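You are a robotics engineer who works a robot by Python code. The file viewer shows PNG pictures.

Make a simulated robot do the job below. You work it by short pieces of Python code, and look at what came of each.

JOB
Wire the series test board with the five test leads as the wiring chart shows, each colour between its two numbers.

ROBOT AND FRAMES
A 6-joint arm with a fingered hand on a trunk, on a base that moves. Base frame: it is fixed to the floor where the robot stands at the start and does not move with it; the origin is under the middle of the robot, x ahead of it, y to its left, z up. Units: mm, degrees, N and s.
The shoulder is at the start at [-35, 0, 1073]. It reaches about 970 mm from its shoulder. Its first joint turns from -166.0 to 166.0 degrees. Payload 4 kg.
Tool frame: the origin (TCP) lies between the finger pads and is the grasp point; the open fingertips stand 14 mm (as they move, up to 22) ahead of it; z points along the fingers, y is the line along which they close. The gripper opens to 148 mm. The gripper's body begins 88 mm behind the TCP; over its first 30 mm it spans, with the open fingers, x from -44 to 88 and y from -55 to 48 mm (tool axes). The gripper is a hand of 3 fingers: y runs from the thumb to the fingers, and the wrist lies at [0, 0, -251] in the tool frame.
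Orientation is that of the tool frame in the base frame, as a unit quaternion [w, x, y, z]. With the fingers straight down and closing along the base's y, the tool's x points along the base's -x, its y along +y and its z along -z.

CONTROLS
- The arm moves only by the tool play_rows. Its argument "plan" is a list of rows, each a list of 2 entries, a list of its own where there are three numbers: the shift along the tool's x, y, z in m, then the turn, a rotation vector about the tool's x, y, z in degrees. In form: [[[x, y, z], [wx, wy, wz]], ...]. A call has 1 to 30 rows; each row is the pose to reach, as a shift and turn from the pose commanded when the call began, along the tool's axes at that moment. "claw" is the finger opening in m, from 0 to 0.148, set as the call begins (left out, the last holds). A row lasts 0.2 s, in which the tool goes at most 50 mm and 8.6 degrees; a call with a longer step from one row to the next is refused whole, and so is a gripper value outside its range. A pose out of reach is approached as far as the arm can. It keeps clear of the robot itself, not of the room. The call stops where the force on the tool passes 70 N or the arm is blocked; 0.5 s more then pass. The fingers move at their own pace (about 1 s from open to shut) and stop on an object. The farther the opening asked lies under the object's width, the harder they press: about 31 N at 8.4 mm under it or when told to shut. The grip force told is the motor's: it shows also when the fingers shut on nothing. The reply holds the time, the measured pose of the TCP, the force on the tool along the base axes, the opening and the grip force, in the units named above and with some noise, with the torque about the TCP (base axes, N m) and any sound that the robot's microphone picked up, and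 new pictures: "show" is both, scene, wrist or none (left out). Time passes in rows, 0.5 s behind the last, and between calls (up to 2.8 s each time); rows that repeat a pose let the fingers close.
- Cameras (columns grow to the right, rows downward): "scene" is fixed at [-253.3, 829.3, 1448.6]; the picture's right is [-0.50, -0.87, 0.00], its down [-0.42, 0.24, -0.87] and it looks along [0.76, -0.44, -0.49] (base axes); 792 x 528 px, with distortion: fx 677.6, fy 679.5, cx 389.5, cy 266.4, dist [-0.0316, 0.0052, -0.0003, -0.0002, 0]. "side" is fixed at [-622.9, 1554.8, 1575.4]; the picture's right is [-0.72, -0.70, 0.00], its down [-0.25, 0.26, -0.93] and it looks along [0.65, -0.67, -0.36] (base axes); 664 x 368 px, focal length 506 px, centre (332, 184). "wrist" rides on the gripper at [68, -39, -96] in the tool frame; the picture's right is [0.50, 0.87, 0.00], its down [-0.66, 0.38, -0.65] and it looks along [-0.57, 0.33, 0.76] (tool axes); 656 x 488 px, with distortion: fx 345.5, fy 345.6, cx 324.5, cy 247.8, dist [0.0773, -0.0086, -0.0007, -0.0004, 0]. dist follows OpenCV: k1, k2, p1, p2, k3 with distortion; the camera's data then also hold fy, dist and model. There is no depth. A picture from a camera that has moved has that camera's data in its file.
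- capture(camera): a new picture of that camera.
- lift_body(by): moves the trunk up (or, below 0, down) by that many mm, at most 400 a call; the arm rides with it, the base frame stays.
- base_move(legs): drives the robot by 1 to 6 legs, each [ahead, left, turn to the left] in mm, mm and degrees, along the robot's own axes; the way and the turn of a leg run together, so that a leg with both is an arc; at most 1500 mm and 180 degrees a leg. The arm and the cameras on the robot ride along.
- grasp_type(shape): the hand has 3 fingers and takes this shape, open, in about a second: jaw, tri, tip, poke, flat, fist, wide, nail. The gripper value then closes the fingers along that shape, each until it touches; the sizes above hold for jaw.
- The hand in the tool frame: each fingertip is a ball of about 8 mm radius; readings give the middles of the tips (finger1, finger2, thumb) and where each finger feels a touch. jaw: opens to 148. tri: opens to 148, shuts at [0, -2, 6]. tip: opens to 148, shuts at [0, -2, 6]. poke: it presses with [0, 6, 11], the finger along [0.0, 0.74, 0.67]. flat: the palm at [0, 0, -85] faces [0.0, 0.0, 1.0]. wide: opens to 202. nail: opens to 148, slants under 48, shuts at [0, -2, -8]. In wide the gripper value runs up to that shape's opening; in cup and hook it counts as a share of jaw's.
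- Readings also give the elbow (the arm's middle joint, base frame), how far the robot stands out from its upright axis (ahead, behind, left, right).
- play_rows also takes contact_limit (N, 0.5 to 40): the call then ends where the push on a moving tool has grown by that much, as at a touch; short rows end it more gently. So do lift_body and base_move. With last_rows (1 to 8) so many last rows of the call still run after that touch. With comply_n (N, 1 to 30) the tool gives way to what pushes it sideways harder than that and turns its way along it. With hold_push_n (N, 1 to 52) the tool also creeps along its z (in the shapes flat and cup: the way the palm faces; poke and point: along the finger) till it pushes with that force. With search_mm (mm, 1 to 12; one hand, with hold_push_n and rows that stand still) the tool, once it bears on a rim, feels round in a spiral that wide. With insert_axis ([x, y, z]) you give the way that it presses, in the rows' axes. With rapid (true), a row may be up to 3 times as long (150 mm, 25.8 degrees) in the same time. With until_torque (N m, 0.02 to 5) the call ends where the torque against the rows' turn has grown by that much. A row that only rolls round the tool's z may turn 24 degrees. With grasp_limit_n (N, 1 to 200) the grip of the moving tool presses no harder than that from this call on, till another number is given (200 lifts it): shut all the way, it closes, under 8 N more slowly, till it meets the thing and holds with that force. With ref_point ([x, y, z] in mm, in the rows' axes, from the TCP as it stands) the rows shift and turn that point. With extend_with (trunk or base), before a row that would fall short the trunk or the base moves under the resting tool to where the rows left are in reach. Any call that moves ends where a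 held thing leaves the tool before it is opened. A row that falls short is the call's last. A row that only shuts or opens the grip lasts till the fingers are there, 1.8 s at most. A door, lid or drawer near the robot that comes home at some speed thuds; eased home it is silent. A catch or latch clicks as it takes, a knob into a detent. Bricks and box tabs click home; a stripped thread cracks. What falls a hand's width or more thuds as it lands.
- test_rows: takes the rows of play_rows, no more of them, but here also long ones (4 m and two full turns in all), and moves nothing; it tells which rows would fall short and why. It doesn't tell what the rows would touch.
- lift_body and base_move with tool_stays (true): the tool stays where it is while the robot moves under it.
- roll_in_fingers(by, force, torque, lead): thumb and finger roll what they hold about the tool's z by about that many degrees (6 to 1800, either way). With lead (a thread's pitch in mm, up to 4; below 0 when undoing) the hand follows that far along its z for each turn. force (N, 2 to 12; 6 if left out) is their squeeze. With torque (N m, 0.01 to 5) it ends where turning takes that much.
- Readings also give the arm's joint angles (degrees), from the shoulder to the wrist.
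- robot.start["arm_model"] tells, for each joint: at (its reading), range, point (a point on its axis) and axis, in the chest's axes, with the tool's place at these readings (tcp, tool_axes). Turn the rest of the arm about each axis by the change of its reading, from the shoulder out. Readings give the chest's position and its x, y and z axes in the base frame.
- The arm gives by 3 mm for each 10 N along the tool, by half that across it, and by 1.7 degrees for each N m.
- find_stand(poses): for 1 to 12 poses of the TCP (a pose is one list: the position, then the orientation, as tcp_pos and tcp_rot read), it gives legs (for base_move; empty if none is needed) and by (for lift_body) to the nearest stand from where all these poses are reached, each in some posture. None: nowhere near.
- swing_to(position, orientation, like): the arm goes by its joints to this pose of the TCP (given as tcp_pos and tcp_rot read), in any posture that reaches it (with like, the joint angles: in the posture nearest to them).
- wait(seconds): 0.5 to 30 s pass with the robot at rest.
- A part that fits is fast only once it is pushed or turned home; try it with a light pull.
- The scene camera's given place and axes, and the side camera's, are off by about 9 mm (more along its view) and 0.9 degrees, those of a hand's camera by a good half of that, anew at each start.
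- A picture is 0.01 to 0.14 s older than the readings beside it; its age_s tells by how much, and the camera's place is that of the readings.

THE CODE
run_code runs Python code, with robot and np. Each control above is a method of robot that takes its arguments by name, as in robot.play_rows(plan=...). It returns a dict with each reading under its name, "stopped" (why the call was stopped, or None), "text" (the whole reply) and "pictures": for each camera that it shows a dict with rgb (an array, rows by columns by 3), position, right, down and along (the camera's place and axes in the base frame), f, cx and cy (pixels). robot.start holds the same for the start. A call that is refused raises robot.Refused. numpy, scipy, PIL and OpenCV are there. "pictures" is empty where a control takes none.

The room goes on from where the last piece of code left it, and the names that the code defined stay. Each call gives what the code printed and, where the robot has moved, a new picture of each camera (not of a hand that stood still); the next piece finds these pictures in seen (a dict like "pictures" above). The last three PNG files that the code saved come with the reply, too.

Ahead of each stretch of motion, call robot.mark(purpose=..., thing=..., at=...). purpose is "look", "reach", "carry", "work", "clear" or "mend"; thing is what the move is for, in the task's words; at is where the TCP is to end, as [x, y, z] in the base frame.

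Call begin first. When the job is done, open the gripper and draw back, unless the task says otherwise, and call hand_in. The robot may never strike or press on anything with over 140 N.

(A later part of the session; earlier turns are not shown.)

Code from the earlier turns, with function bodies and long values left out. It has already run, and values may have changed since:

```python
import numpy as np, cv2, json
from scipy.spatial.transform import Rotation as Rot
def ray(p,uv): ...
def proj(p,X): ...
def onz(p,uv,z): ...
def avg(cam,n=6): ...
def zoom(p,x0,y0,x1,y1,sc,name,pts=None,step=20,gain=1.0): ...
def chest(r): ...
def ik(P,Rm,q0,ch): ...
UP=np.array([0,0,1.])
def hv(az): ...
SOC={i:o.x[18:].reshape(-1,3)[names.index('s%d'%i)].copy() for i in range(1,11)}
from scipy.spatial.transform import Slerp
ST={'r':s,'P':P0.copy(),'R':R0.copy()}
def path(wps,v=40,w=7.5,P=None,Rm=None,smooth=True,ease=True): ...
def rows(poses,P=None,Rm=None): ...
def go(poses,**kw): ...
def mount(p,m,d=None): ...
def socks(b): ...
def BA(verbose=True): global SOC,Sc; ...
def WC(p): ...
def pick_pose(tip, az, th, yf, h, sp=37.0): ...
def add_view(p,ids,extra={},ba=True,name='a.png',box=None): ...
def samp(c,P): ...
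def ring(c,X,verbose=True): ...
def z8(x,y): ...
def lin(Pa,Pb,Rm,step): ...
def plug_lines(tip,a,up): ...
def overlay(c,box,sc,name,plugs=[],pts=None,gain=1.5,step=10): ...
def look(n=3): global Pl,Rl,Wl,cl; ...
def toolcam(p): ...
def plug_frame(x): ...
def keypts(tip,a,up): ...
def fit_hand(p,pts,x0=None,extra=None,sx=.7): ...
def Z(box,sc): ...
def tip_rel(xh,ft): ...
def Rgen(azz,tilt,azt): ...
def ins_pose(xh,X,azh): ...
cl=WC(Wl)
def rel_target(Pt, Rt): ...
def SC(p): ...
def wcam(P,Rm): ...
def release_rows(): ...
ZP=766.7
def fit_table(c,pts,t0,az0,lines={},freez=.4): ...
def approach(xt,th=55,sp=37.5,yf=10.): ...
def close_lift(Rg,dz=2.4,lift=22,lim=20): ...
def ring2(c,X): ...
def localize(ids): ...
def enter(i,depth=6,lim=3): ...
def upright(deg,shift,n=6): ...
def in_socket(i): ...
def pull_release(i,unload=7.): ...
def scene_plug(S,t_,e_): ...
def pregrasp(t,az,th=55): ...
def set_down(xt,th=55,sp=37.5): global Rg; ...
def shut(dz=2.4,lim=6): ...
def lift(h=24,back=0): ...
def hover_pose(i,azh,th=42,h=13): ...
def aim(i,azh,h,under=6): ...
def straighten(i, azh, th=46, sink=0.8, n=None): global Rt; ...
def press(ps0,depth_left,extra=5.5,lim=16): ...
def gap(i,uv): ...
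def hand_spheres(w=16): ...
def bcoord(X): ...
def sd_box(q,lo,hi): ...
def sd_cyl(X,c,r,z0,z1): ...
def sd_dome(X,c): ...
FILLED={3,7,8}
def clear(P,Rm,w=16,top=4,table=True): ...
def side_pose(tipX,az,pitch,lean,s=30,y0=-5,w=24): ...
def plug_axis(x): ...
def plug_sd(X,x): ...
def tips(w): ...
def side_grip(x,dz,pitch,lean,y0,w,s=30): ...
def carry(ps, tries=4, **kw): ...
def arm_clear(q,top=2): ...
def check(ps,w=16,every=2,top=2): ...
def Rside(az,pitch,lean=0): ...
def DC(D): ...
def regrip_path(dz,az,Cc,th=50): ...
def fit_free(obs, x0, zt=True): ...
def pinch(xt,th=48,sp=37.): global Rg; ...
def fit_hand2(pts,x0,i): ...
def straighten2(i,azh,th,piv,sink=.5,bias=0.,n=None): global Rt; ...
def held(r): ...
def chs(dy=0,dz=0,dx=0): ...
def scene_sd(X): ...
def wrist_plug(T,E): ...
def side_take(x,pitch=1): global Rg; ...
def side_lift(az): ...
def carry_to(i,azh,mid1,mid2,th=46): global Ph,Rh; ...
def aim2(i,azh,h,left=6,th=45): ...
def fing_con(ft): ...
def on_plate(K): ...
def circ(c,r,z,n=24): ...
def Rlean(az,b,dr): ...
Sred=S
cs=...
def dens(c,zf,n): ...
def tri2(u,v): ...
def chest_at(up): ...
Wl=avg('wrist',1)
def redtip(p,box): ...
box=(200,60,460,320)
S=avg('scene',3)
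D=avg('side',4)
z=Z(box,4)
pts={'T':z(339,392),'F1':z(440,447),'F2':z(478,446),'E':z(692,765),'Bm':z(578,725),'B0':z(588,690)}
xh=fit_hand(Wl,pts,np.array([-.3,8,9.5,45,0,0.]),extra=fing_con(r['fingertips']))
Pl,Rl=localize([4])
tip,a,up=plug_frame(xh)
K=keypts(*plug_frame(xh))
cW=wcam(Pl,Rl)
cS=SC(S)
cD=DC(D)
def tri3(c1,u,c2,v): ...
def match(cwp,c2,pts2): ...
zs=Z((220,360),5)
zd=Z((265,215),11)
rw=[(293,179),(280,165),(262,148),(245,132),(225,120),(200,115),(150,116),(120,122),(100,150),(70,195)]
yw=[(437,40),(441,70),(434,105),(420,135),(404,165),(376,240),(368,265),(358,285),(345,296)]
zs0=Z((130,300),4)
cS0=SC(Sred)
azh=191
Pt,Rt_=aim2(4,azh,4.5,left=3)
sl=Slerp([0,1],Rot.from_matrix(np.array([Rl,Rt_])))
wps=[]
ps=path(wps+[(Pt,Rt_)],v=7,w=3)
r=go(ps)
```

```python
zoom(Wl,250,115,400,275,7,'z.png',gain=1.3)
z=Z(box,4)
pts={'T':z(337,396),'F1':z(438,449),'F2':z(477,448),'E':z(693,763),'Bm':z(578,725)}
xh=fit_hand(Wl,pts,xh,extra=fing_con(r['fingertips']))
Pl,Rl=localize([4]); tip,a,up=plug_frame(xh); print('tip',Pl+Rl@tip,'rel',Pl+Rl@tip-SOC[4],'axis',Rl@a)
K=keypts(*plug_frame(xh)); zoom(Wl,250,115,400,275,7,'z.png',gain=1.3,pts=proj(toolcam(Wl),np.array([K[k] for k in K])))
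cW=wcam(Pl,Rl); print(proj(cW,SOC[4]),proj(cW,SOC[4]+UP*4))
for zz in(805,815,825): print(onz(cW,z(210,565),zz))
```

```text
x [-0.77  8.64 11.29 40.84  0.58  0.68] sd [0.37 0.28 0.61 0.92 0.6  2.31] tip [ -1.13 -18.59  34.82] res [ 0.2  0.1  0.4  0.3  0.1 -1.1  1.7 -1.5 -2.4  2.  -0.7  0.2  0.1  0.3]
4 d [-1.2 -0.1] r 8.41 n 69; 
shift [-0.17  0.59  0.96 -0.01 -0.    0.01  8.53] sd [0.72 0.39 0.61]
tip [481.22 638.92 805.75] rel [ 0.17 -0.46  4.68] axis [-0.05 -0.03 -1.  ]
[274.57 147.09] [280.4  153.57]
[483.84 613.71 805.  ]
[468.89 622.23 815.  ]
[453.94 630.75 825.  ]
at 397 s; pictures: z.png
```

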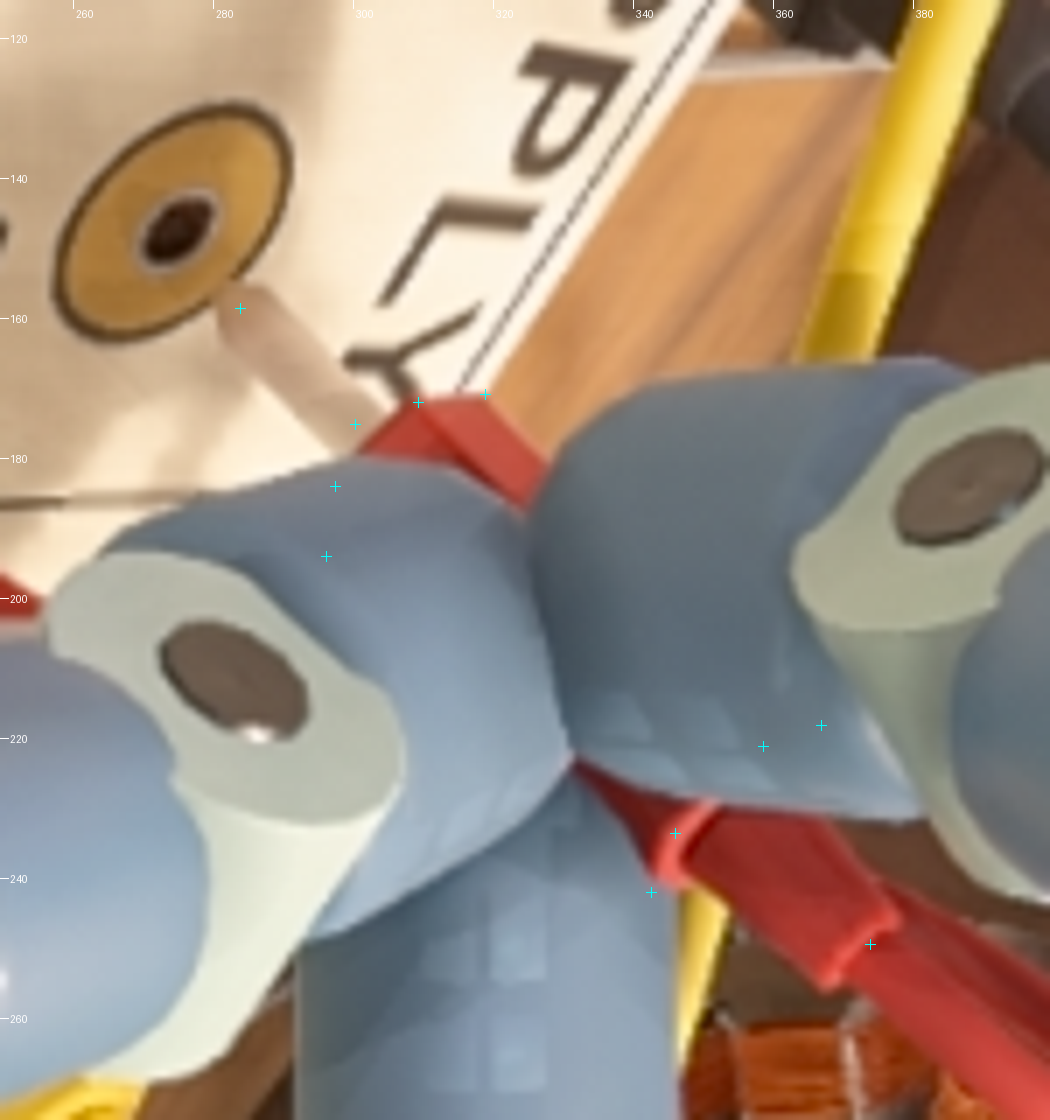

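```python
ST['P'],ST['R']=Pl.copy(),Rl
robot.mark(purpose='work',thing='red plug into socket 4',at=(Pl+[0,0,-22]).tolist())
r=enter(4,depth=5.5,lim=3)
ft=look(); Pl,Rl=localize([4]); print(Pl)
zoom(Wl,250,115,400,275,7,'z.png',gain=1.3)
```

```text
stopped None | time 399.1 | tcp_pos [471.4, 635.9, 833.4] | tcp_rot [0.251, 0.584, 0.711, 0.301] | ft_force [0.5, -0.3, 2.7] | wrist_torque [0.0, -0.05, 0.04] | width 3.0 | grip_force 5.5 | fingertips [[9.3, 4.6, 5.0], [-9.5, 3.9, 5.2], [0.3, -3.8, 5.3]] | touch [[3.1, 5.0, 7.5], [-5.0, 4.4, 7.9], None] | joint angles [-50.9, 37.6, 0.0, 99.8, -99.4, 34.2, 124.3] | joints allow a turn about the tool's z of [40.0, -290.0] | trunk travel left (down, up) [-175.0, 142.0] | robot x, y, heading [0.9, 197.0, -0.4] | chest position [-67.7, 196.6, 1030.1]
tool [469.02 636.26 834.02] cmd [468.85 638.32 833.12] tips [[473.9, 646.7, 833.8], [477.2, 628.2, 833.3], [470.2, 636.8, 827.6]]
4 d [ 0.1  -1.22] r 8.56 n 67; 
shift [ 0.26  1.06 -0.19  0.    0.02  0.02  8.54] sd [0.7  0.38 0.54]
[469.28 637.35 833.8 ]
at 399 s; pictures: scene, wrist, side, z.png
```

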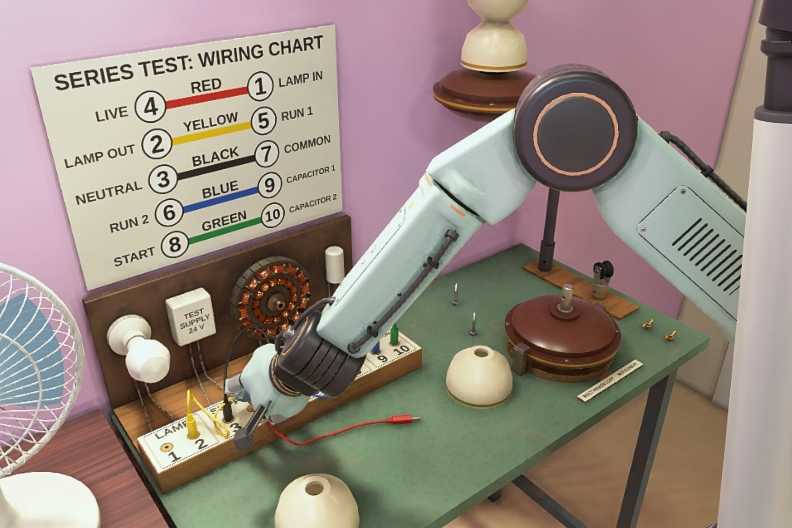

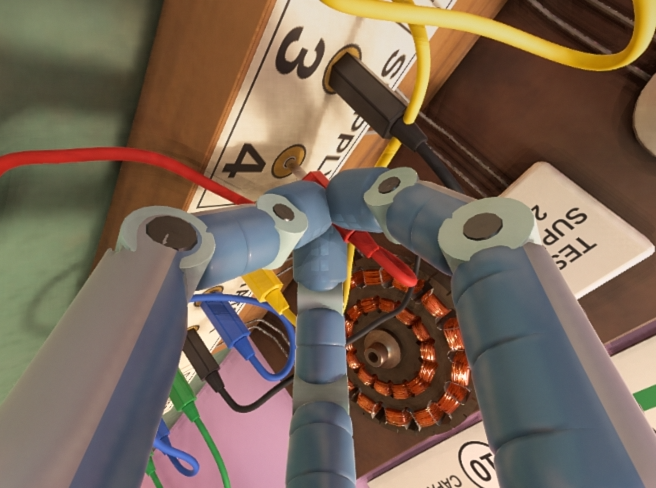

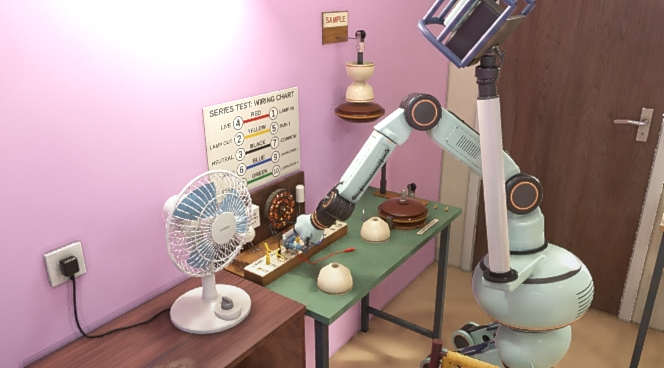

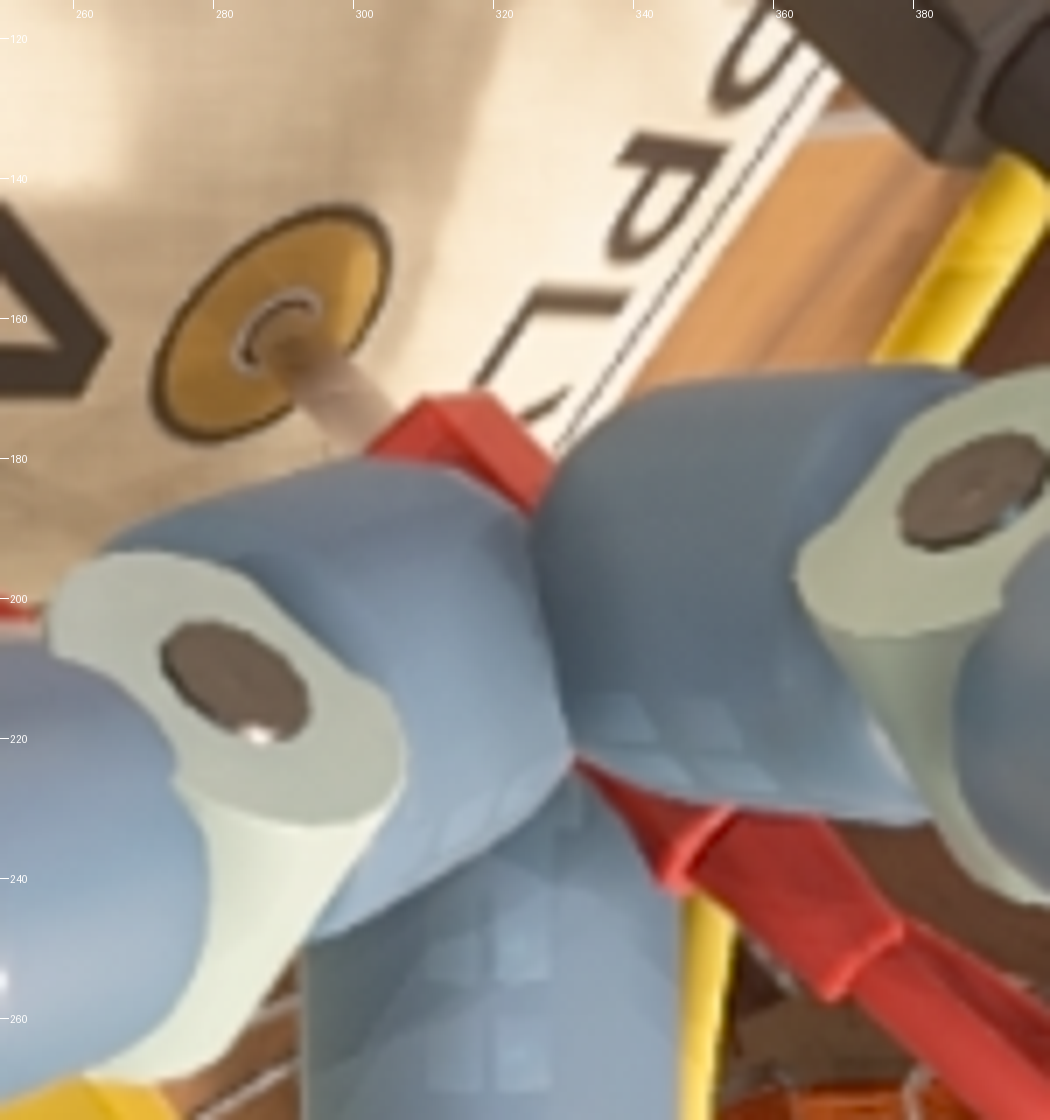

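```python
z=Z((250,115),7)
pts={'F1':z(427,397),'F2':z(492,393),'E':z(868,962),'Bm':z(668,893)}
xh=fit_hand(Wl,pts,xh,extra=in_socket(4))
tip,a,up=plug_frame(xh); d=Pl+Rl@tip-SOC[4]; print('tip rel',d,'axis',Rl@a)
ST['P'],ST['R']=Pl.copy(),Rl
piv=(xh[:3]+np.array([0.07,8.12,9.27]))/2
ps=straighten2(4,191,45,piv,sink=.8,n=2)
if np.linalg.norm((ps[-1][0]-Pl)[:2])<3:
    robot.mark(purpose='work',thing='press red plug home in socket 4',at=(ps[-1][0]+[0,0,-12]).tolist())
    r=press(ps,16.4+d[2]-.8,extra=7,lim=15)
    ft=look(); zoom(Wl,220,80,440,300,5,'z.png')
```

```text
x [-0.61  9.01 10.92 39.77 -1.24 -0.36] sd [0.51 0.38 0.83 1.65 1.03 2.5 ] tip [  0.17 -18.65  33.95] res [ 0.2  1.1  0.7 -0.5  1.6 -1.7 -2.6  1.2 -0.4 -0.4 -0.  -0.1  0.5]
tip rel [-0.35  0.21 -4.23] axis [-0.07  0.   -1.  ]
shift [-1.25 -0.26 -0.8 ] turn 1.3078168823710425
stopped None | time 403.7 | tcp_pos [469.4, 636.0, 820.4] | tcp_rot [0.247, 0.587, 0.711, 0.297] | ft_force [-0.1, -0.5, 12.8] | wrist_torque [0.03, -0.17, -0.02] | width 3.6 | grip_force 19.6 | fingertips [[9.3, 4.6, 5.0], [-8.6, 4.5, 4.7], [-0.4, -0.8, 3.0]] | touch [[4.4, 6.2, 8.1], [-4.9, 6.3, 9.5], None] | joint angles [-50.7, 39.1, 0.0, 99.2, -99.7, 33.8, 125.3] | joints allow a turn about the tool's z of [40.0, -300.0] | trunk travel left (down, up) [-175.0, 142.0] | robot x, y, heading [0.9, 197.0, -0.4] | chest position [-67.5, 198.5, 1030.6] | heard snap
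tool [468.51 635.2  820.4 ] cmd [469.4 636.  820.4] tips [[473.4, 645.6, 820.2], [476.5, 628.0, 820.3], [470.1, 635.1, 817.7]]
at 404 s; pictures: scene, wrist, side, z.png
```

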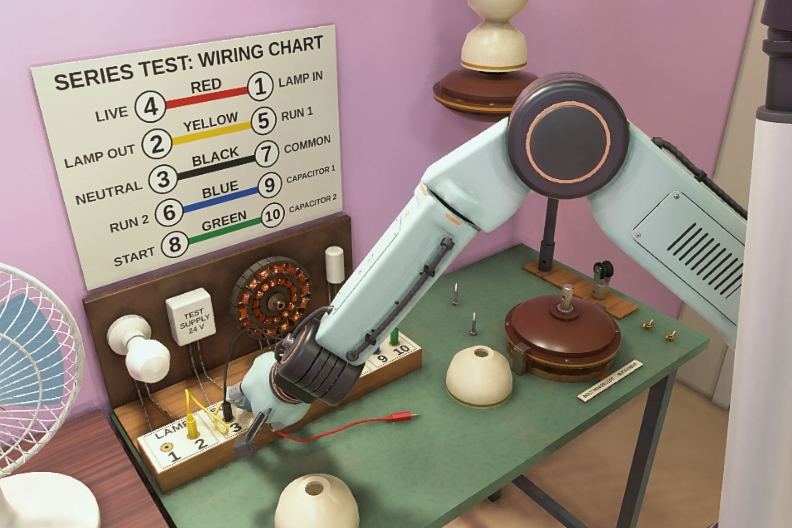

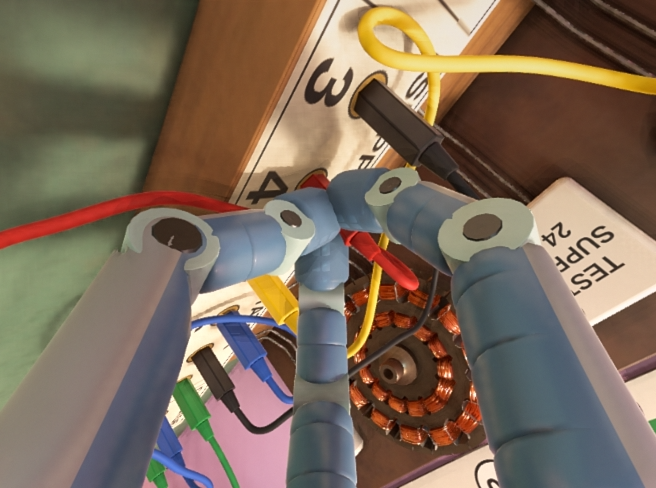

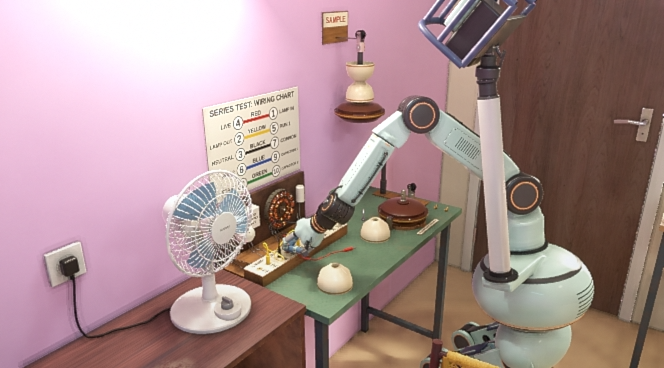

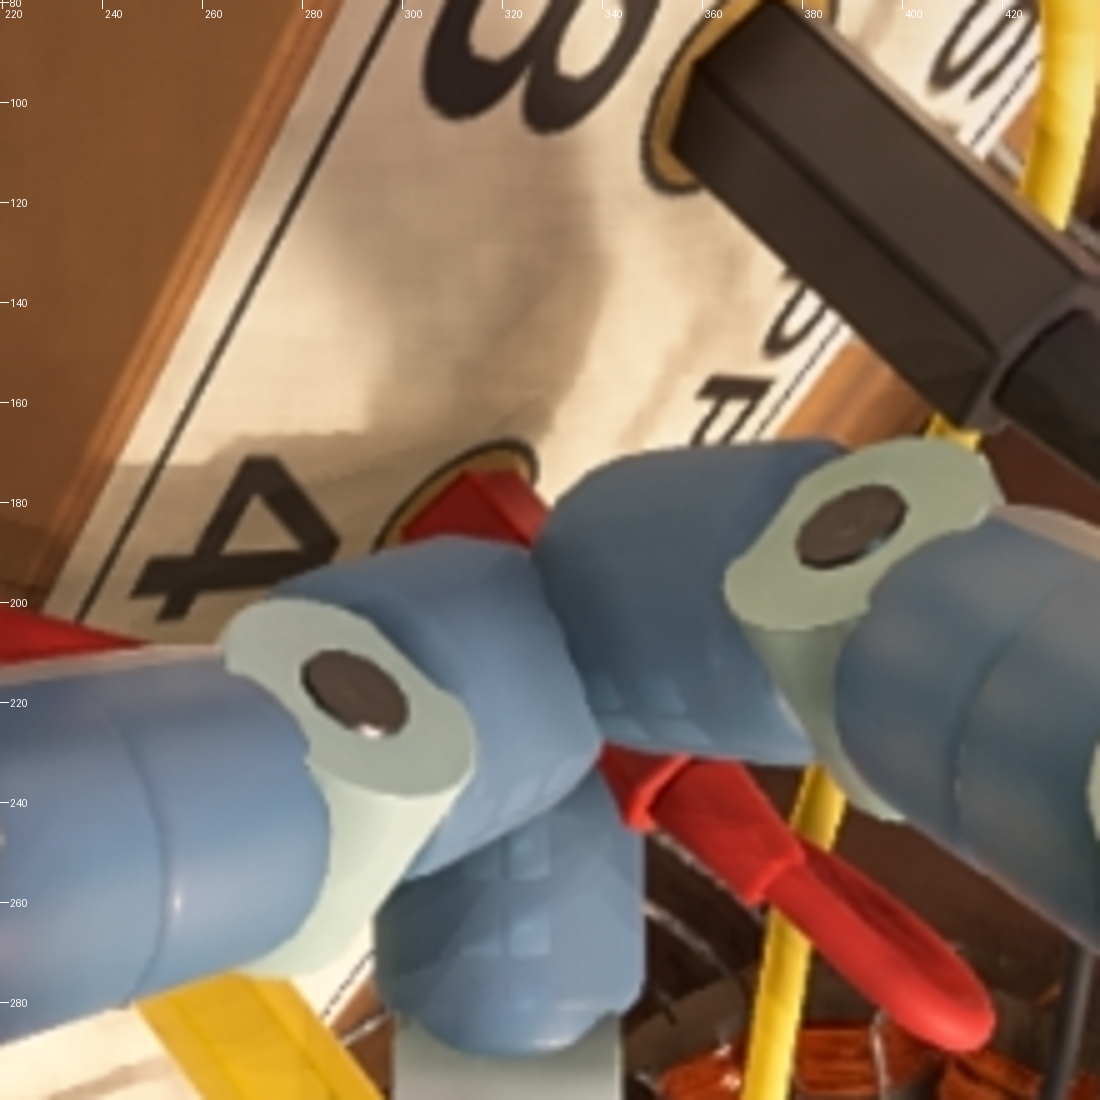

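```python
r=pull_release(4,unload=9.6)
FILLED.add(4)
ft=look(); zoom(Wl,160,20,480,340,3,'z.png')
S=avg('scene',3); zoom(S,220,360,430,470,5,'s.png',step=10)
```

```text
stopped None | time 405.8 | tcp_pos [469.3, 636.0, 823.5] | tcp_rot [0.244, 0.589, 0.712, 0.294] | ft_force [1.1, -0.6, -0.4] | wrist_torque [-0.01, -0.01, 0.0] | width 3.0 | grip_force 14.8 | fingertips [[10.7, 2.6, 4.6], [-8.7, 3.4, 5.7], [-0.3, -3.2, 3.7]] | joint angles [-50.6, 38.5, 0.0, 99.2, -97.9, 33.4, 123.4] | joints allow a turn about the tool's z of [50.0, -290.0] | trunk travel left (down, up) [-175.0, 142.0] | robot x, y, heading [0.9, 197.0, -0.4] | chest position [-67.4, 199.1, 1030.3]
stopped None | time 407.2 | tcp_pos [443.9, 629.7, 848.7] | tcp_rot [0.244, 0.589, 0.712, 0.294] | ft_force [0.4, -0.2, 0.5] | wrist_torque [-0.01, 0.0, -0.01] | width 8.7 | grip_force 0.0 | fingertips [[11.1, 5.7, 6.0], [-11.0, 5.7, 6.4], [-0.3, -12.4, 5.7]] | joint angles [-52.9, 33.8, 0.0, 103.9, -96.2, 34.9, 123.3] | joints allow a turn about the tool's z of [50.0, -290.0] | trunk travel left (down, up) [-175.0, 142.0] | robot x, y, heading [0.9, 197.0, -0.4] | chest position [-67.7, 199.0, 1030.3]
tool [443.78 630.54 848.08] cmd [443.78 631.04 848.5 ] tips [[449.8, 643.0, 847.8], [454.2, 621.3, 847.6], [439.2, 629.3, 835.3]]
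at 409 s; pictures: scene, wrist, side, z.png, s.png
```

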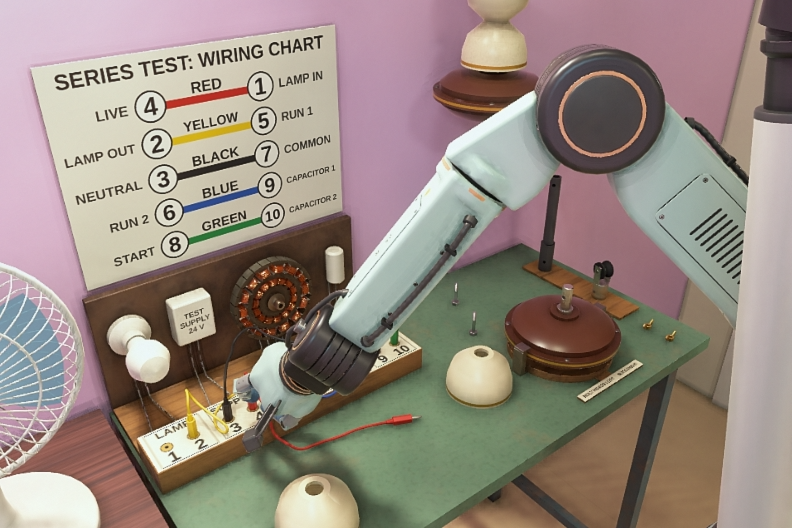

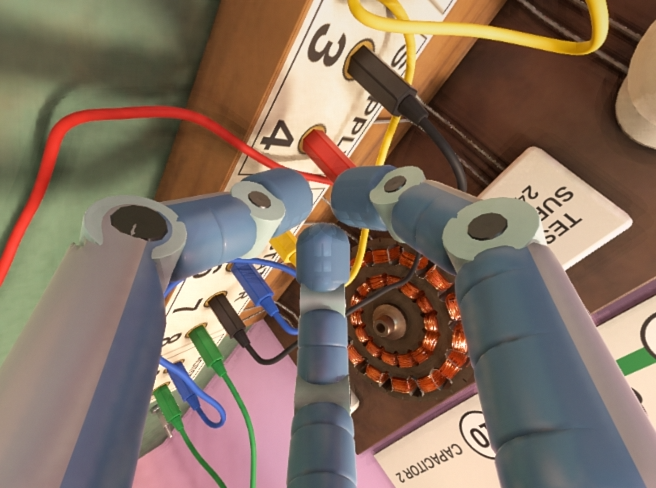

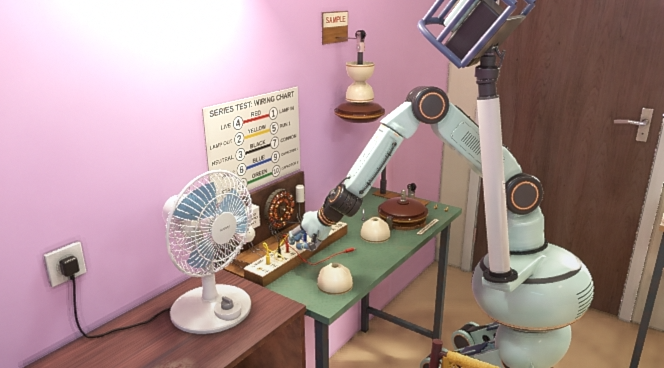

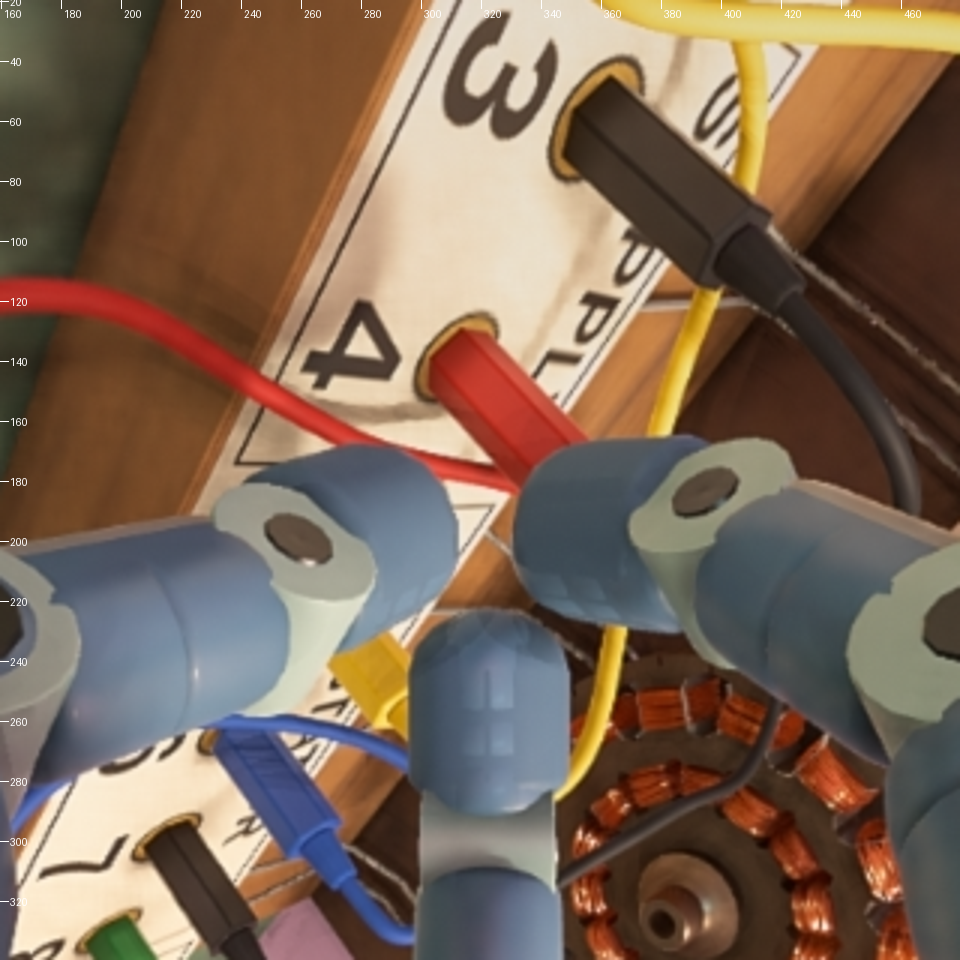

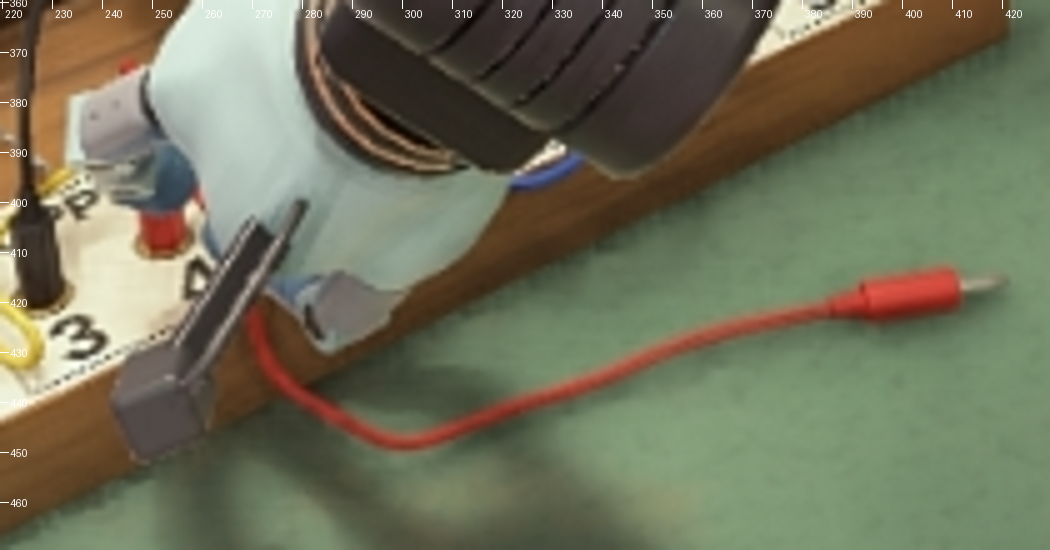

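```python
zs=Z((220,360),5)
t,az=scene_plug(S,zs(1005,282),zs(828,308)); print(t,az)
Pp,Rq=pregrasp(t,az,48)
P0=ST['P'].copy(); R0=ST['R']
sl=Slerp([0,1],Rot.from_matrix(np.array([R0,Rq])))
wps=[(np.array([420,605,868.]),sl(.14).as_matrix()),(np.array([395,545,858.]),sl(.55).as_matrix()),(Pp+[2,10,14],sl(.9).as_matrix()),(Pp,Rq)]
ps=path(wps,v=22,w=7)
o=check(ps,w=22,top=3,every=2); print(len(ps),robot.test_rows(plan=rows(ps))['text'])
Pg_,Rg_=pick_pose(t,az,48,8,8,sp=37.5); q,e=ik(Pg_,Rg_,o[-1][0],chest(ST['r'])); print(Pg_,q,clear(Pg_,Rg_,w=18,top=3),arm_clear(q))
```

```text
tip [380.36 419.11 766.7 ] end [396.4 469.9 766.7] az -107.5 len 53.3
[380.2 418.6 766.7] -107.52806401414
0 [440. 627. 852.] [-53.  33. 104. -93.  34. 118.] dq5 [(23.1, 'plug4', 'f1'), (27.4, 'plate', 'th'), (30.9, 'plug3', 'f1')] [(152, 'dome2', 'fore')] 
2 [422. 607. 866.] [-52.  28. 104. -70.  32.  88.] dq18 [(44.0, 'plug5', 'f2'), (45.9, 'plug4', 'f1'), (52.8, 'plate', 'th')] [(191, 'dome2', 'fore')] 
4 [413. 588. 865.] [-50.  28. 100. -46.  36.  57.] dq15 [(51.0, 'plug5', 'f2'), (58.4, 'plate', 'f1'), (60.9, 'plug6', 'f2')] [(213, 'dome2', 'fore')] 
6 [406. 570. 862.] [-48.  30.  94. -32.  46.  35.] dq10 [(59.2, 'plate', 'f2'), (59.9, 'plug5', 'f2'), (61.3, 'plug6', 'f2')] [(225, 'dome2', 'fore')] 
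8 [398. 552. 859.] [-47.  33.  87. -25.  58.  19.] dq7 [(59.6, 'plate', 'f2'), (63.5, 'plug6', 'f2'), (69.8, 'plug5', 'f2')] [(207, 'lamp', 'fore')] 
10 [396. 533. 851.] [-45.  38.  80. -22.  69.   7.] dq6 [(54.6, 'plate', 'f2'), (57.3, 'plug6', 'f2'), (63.5, 'plug7', 'f2')] [(175, 'lamp', 'fore')] 
12 [399. 514. 840.] [-44.  44.  71. -22.  81.  -3.] dq6 [(42.3, 'plug6', 'f2'), (44.8, 'plug7', 'f2'), (45.7, 'plate', 'f2')] [(135, 'lamp', 'fore')] 
14 [401. 494. 828.] [-43.  51.  63. -24.  92. -12.] dq5 [(29.8, 'plug7', 'f2'), (33.0, 'plate', 'f2'), (34.6, 'plug6', 'f2')] [(93, 'lamp', 'fore')] 
16 [400. 481. 814.] [-43.  58.  56. -27. 101. -20.] dq4 [(15.3, 'plate', 'f2'), (27.1, 'plug7', 'f2'), (28.8, 'plug6', 'f2')] [(54, 'lamp', 'fore')] 
17 [399. 479. 811.] [-43.  60.  55. -28. 102. -22.] dq2 [(11.1, 'plate', 'f2'), (27.8, 'plug7', 'f2'), (28.1, 'plug6', 'palm')] [(47, 'lamp', 'fore')] 
18 every row is in reach
fingertips at the last pose, as now bent (base frame): [[389.0, 482.0, 803.0], [410.0, 475.0, 803.0], [396.0, 466.0, 817.0]]
[391.22 453.5  778.96] [-41.4   58.71   0.    62.67 -28.18  95.51 -19.83] [(6.8, 'plate', 'f2'), (31.6, 'plug6', 'palm'), (34.4, 'plug7', 'palm')] [(51, 'plug4', 'fore'), (58, 'plug3', 'fore')]
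at 409 s; pictures: scene, wrist, side
```

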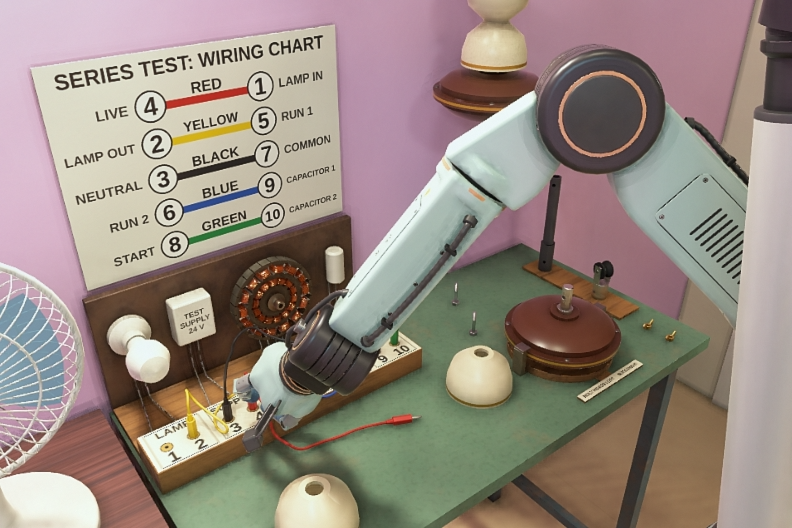

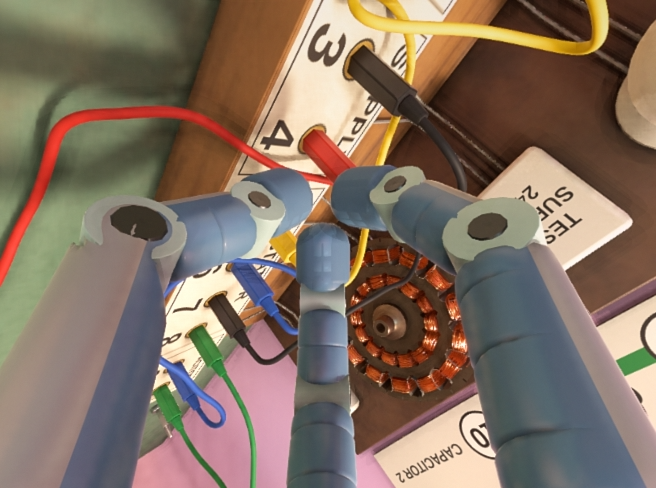

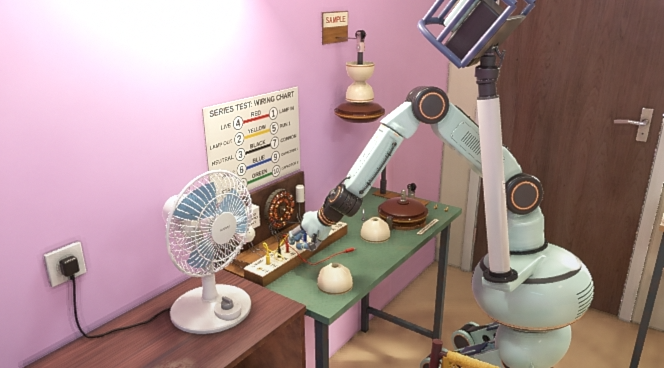

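```python
az=az%360; pin_=t-hv(az)*37; t2=pin_+hv(258)*37
Pp,Rq=pregrasp(t2,258,48)
sl=Slerp([0,1],Rot.from_matrix(np.array([R0,Rq])))
wps=[(np.array([420,605,868.]),sl(.14).as_matrix()),(np.array([392,545,858.]),sl(.55).as_matrix()),(Pp+[0,10,14],sl(.9).as_matrix()),(Pp,Rq)]
ps=path(wps,v=20,w=6)
o=check(ps,w=22,top=2,every=5)
robot.mark(purpose='reach',thing='red lead, second plug',at=Pp.tolist())
r=go(ps,claw=.022)
ft=look(); box=(200,60,460,320); zoom(Wl,290,115,390,215,10,'z.png',step=10,gain=1.3)
```

```text
0 [441. 628. 851.] [-53.  33. 104. -94.  34. 119.] dq4 [(22.5, 'plug4', 'f1'), (26.6, 'plate', 'th')] [(150, 'dome2', 'fore')] 
5 [411. 587. 865.] [-50.  28. 100. -46.  37.  54.] dq12 [(52.4, 'plug5', 'f2'), (58.8, 'plate', 'f1')] [(213, 'dome2', 'fore')] 
10 [394. 548. 858.] [-47.  33.  87. -26.  59.  16.] dq6 [(60.9, 'plate', 'f2'), (65.9, 'plug6', 'f2')] [(204, 'lamp', 'fore')] 
15 [395. 508. 836.] [-45.  46.  72. -25.  83.  -7.] dq4 [(41.5, 'plug6', 'f2'), (45.0, 'plate', 'f2')] [(127, 'lamp', 'fore')] 
20 [397. 480. 811.] [-44.  58.  59. -31.  99. -24.] dq1 [(13.0, 'plate', 'f2'), (34.1, 'plug6', 'f2')] [(57, 'lamp', 'fore')] 
stopped None | time 413.8 | tcp_pos [395.9, 478.9, 811.3] | tcp_rot [-0.043, 0.096, 0.909, -0.403] | ft_force [0.3, 0.6, -0.3] | wrist_torque [-0.01, -0.02, -0.01] | width 21.4 | grip_force 0.2 | fingertips [[16.5, 9.2, 6.4], [-15.4, 8.8, 5.7], [-0.5, -18.8, 6.7]] | joint angles [-44.5, 57.9, 0.0, 59.1, -30.4, 99.1, -24.0] | joints allow a turn about the tool's z of [190.0, -140.0] | trunk travel left (down, up) [-175.0, 142.0] | robot x, y, heading [0.9, 197.0, -0.4] | chest position [-67.8, 198.8, 1030.3]
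tool [395.48 478.71 811.32] cmd [396.85 479.78 811.35] tips [[379.6, 483.5, 800.3], [410.8, 477.1, 800.9], [392.4, 461.4, 820.8]]
at 414 s; pictures: scene, wrist, side, z.png
```

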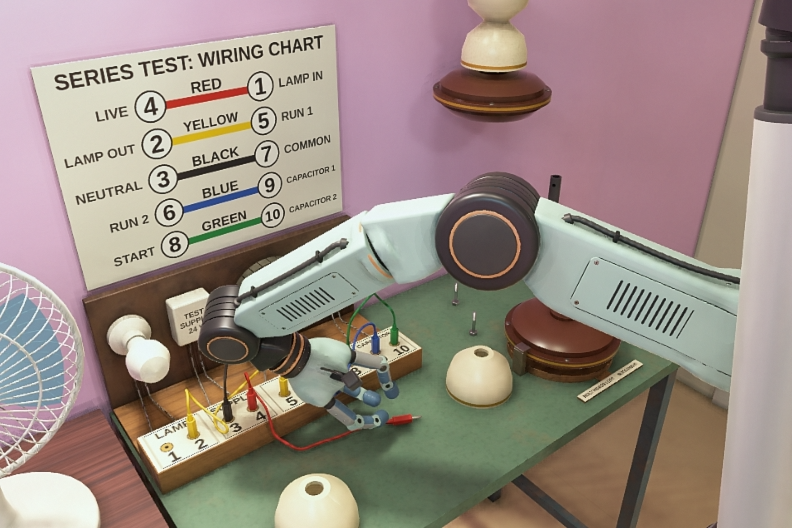

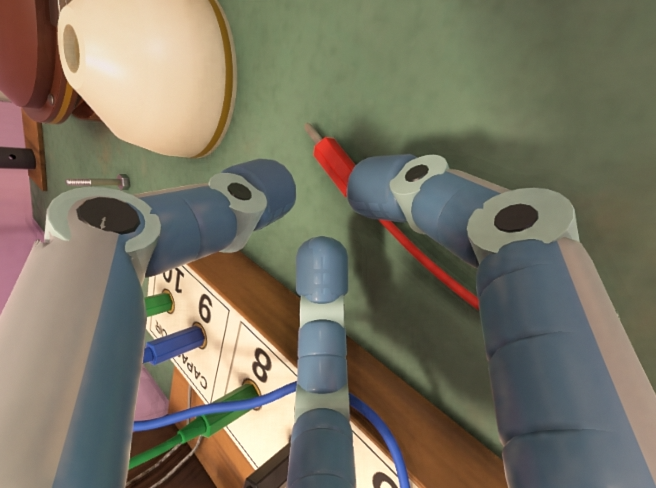

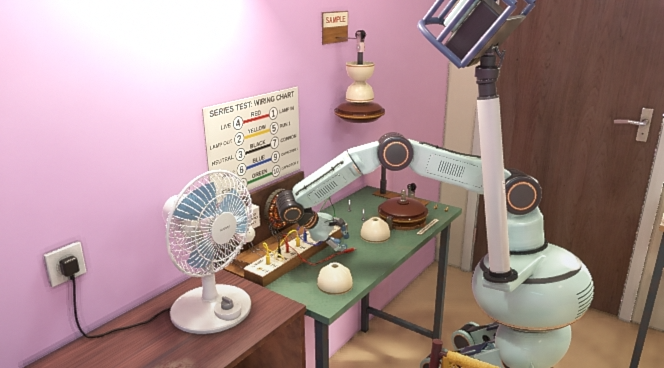

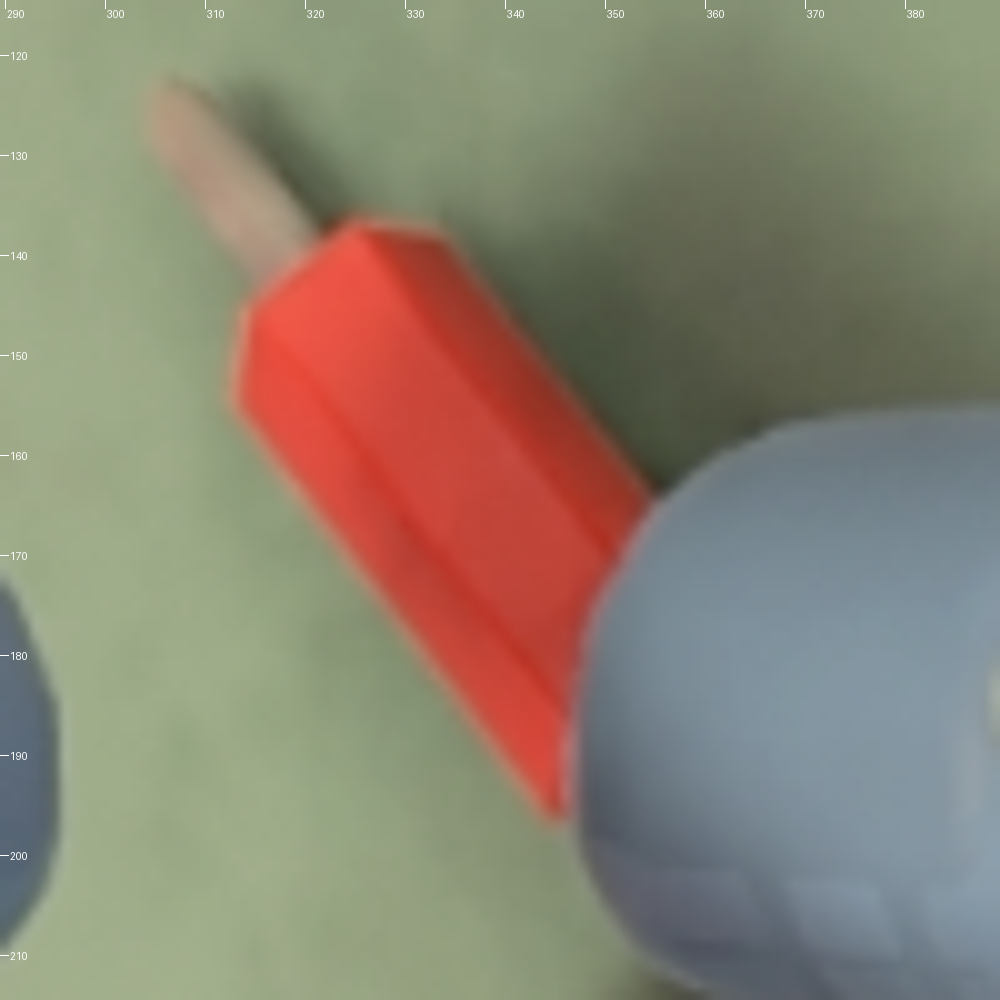

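```python
z=Z((290,115),10)
pts={'T':z(177,112),'F0':z(248,312),'F1':z(350,218),'F2':z(438,228),'Fm':z(232,405),'Bm':z(552,822)}
xt,fr2=fit_table(cl,pts,t,az)
xf,fr=fit_free([(cl,pts,.5)],np.r_[t[:2],766,az,1,0.])
for dz in (0,3,5):
    pin_=xt[:2]-hv(xt[3])[:2]*37.5; x2=np.r_[pin_+hv(xt[3]+dz)[:2]*37.5,ZP,xt[3]+dz,0]
    Pg_,Rg_=pick_pose(x2[:2],x2[3],48,8,8,sp=37.5); print(dz,Pg_,clear(Pg_-UP*2.5,Rg_,w=18,top=2))
```

```text
table fit [381.94 416.16 766.96 253.66  -2.87] res [ 0.3 -0.1 -0.   0.4  0.1  1.1 -0.   0.4  1.  -0.3 -1.  -1.6  0.7  0.4 -0.3]
fit [381.8 416.3 767.4 253.3  -1.   -2.3] res [-0.4 -0.6  0.1  0.5  0.4  1.4 -0.1  0.5  0.9 -0.4 -0.6 -1.5  0.9 -0.1]
0 [392.24 451.29 778.96] [(6.5, 'plate', 'f2'), (32.4, 'plug6', 'palm')]
3 [392.28 451.28 778.96] [(8.6, 'plate', 'f2'), (35.3, 'plug6', 'palm')]
5 [392.31 451.27 778.96] [(10.1, 'plate', 'f2'), (37.4, 'plug6', 'palm')]
at 414 s; pictures: none, as the robot has not moved
```

```python
dz=3; pin_=xt[:2]-hv(xt[3])[:2]*37.5; x2=np.r_[pin_+hv(xt[3]+dz)[:2]*37.5,ZP,xt[3]+dz,0]
robot.mark(purpose='reach',thing='red lead, second plug',at=[392.3,451.3,777])
r=pinch(x2,48,37.5)
ft=look(); box=(220,100,440,320); zoom(Wl,*box,5,'z.png')
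t_,a_,up_=fr2
for f_ in ft: d_=f_-t_; print('s %.1f lat %.1f up %.1f'%(-d_@a_,d_@np.cross(UP,a_),d_@UP))
```

```text
stopped None | time 415.7 | tcp_pos [394.7, 451.6, 781.5] | tcp_rot [-0.045, 0.107, 0.907, -0.405] | ft_force [-0.7, -0.1, -0.4] | wrist_torque [-0.04, -0.01, -0.01] | width 17.5 | grip_force 0.0 | fingertips [[15.5, 7.9, 6.3], [-15.2, 7.5, 6.9], [0.2, -17.0, 5.5]] | joint angles [-42.3, 57.5, 0.0, 65.2, -30.8, 93.7, -21.3] | joints allow a turn about the tool's z of [190.0, -150.0] | trunk travel left (down, up) [-175.0, 142.0] | robot x, y, heading [0.9, 197.0, -0.4] | chest position [-67.8, 198.9, 1030.3]
stopped stopped in row 8: the force on the tool changed by as much as was asked; the commanded pose now lies on the row's line, as far along as the tool got | time 418.0 | tcp_pos [393.6, 450.8, 778.3] | tcp_rot [-0.045, 0.107, 0.907, -0.405] | ft_force [0.4, -0.2, 2.8] | wrist_torque [-0.02, 0.01, 0.0] | width 17.1 | grip_force 0.0 | fingertips [[13.8, 7.8, 5.9], [-14.3, 7.3, 5.1], [0.2, -17.0, 5.5]] | touch [[17.3, 13.9, 10.4], [-16.4, 14.8, 10.4], None] | joint angles [-42.3, 57.9, 0.0, 64.9, -30.8, 93.6, -21.3] | joints allow a turn about the tool's z of [190.0, -150.0] | trunk travel left (down, up) [-175.0, 142.0] | robot x, y, heading [0.9, 197.0, -0.4] | chest position [-67.9, 198.8, 1030.3] | stopped in row 8 the force on the tool changed by as much as was asked; the commanded pose now lies on the row's line, as far along as the tool got
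tool [391.47 453.65 777.76] cmd [393.6 450.8 778.3] tips [[378.3, 457.6, 767.9], [405.7, 451.4, 769.0], [387.7, 438.7, 786.7]]
s 38.7 lat -15.2 up 1.0
s 40.5 lat 12.9 up 2.0
s 23.2 lat -0.8 up 19.8
at 418 s; pictures: scene, wrist, side, z.png
```

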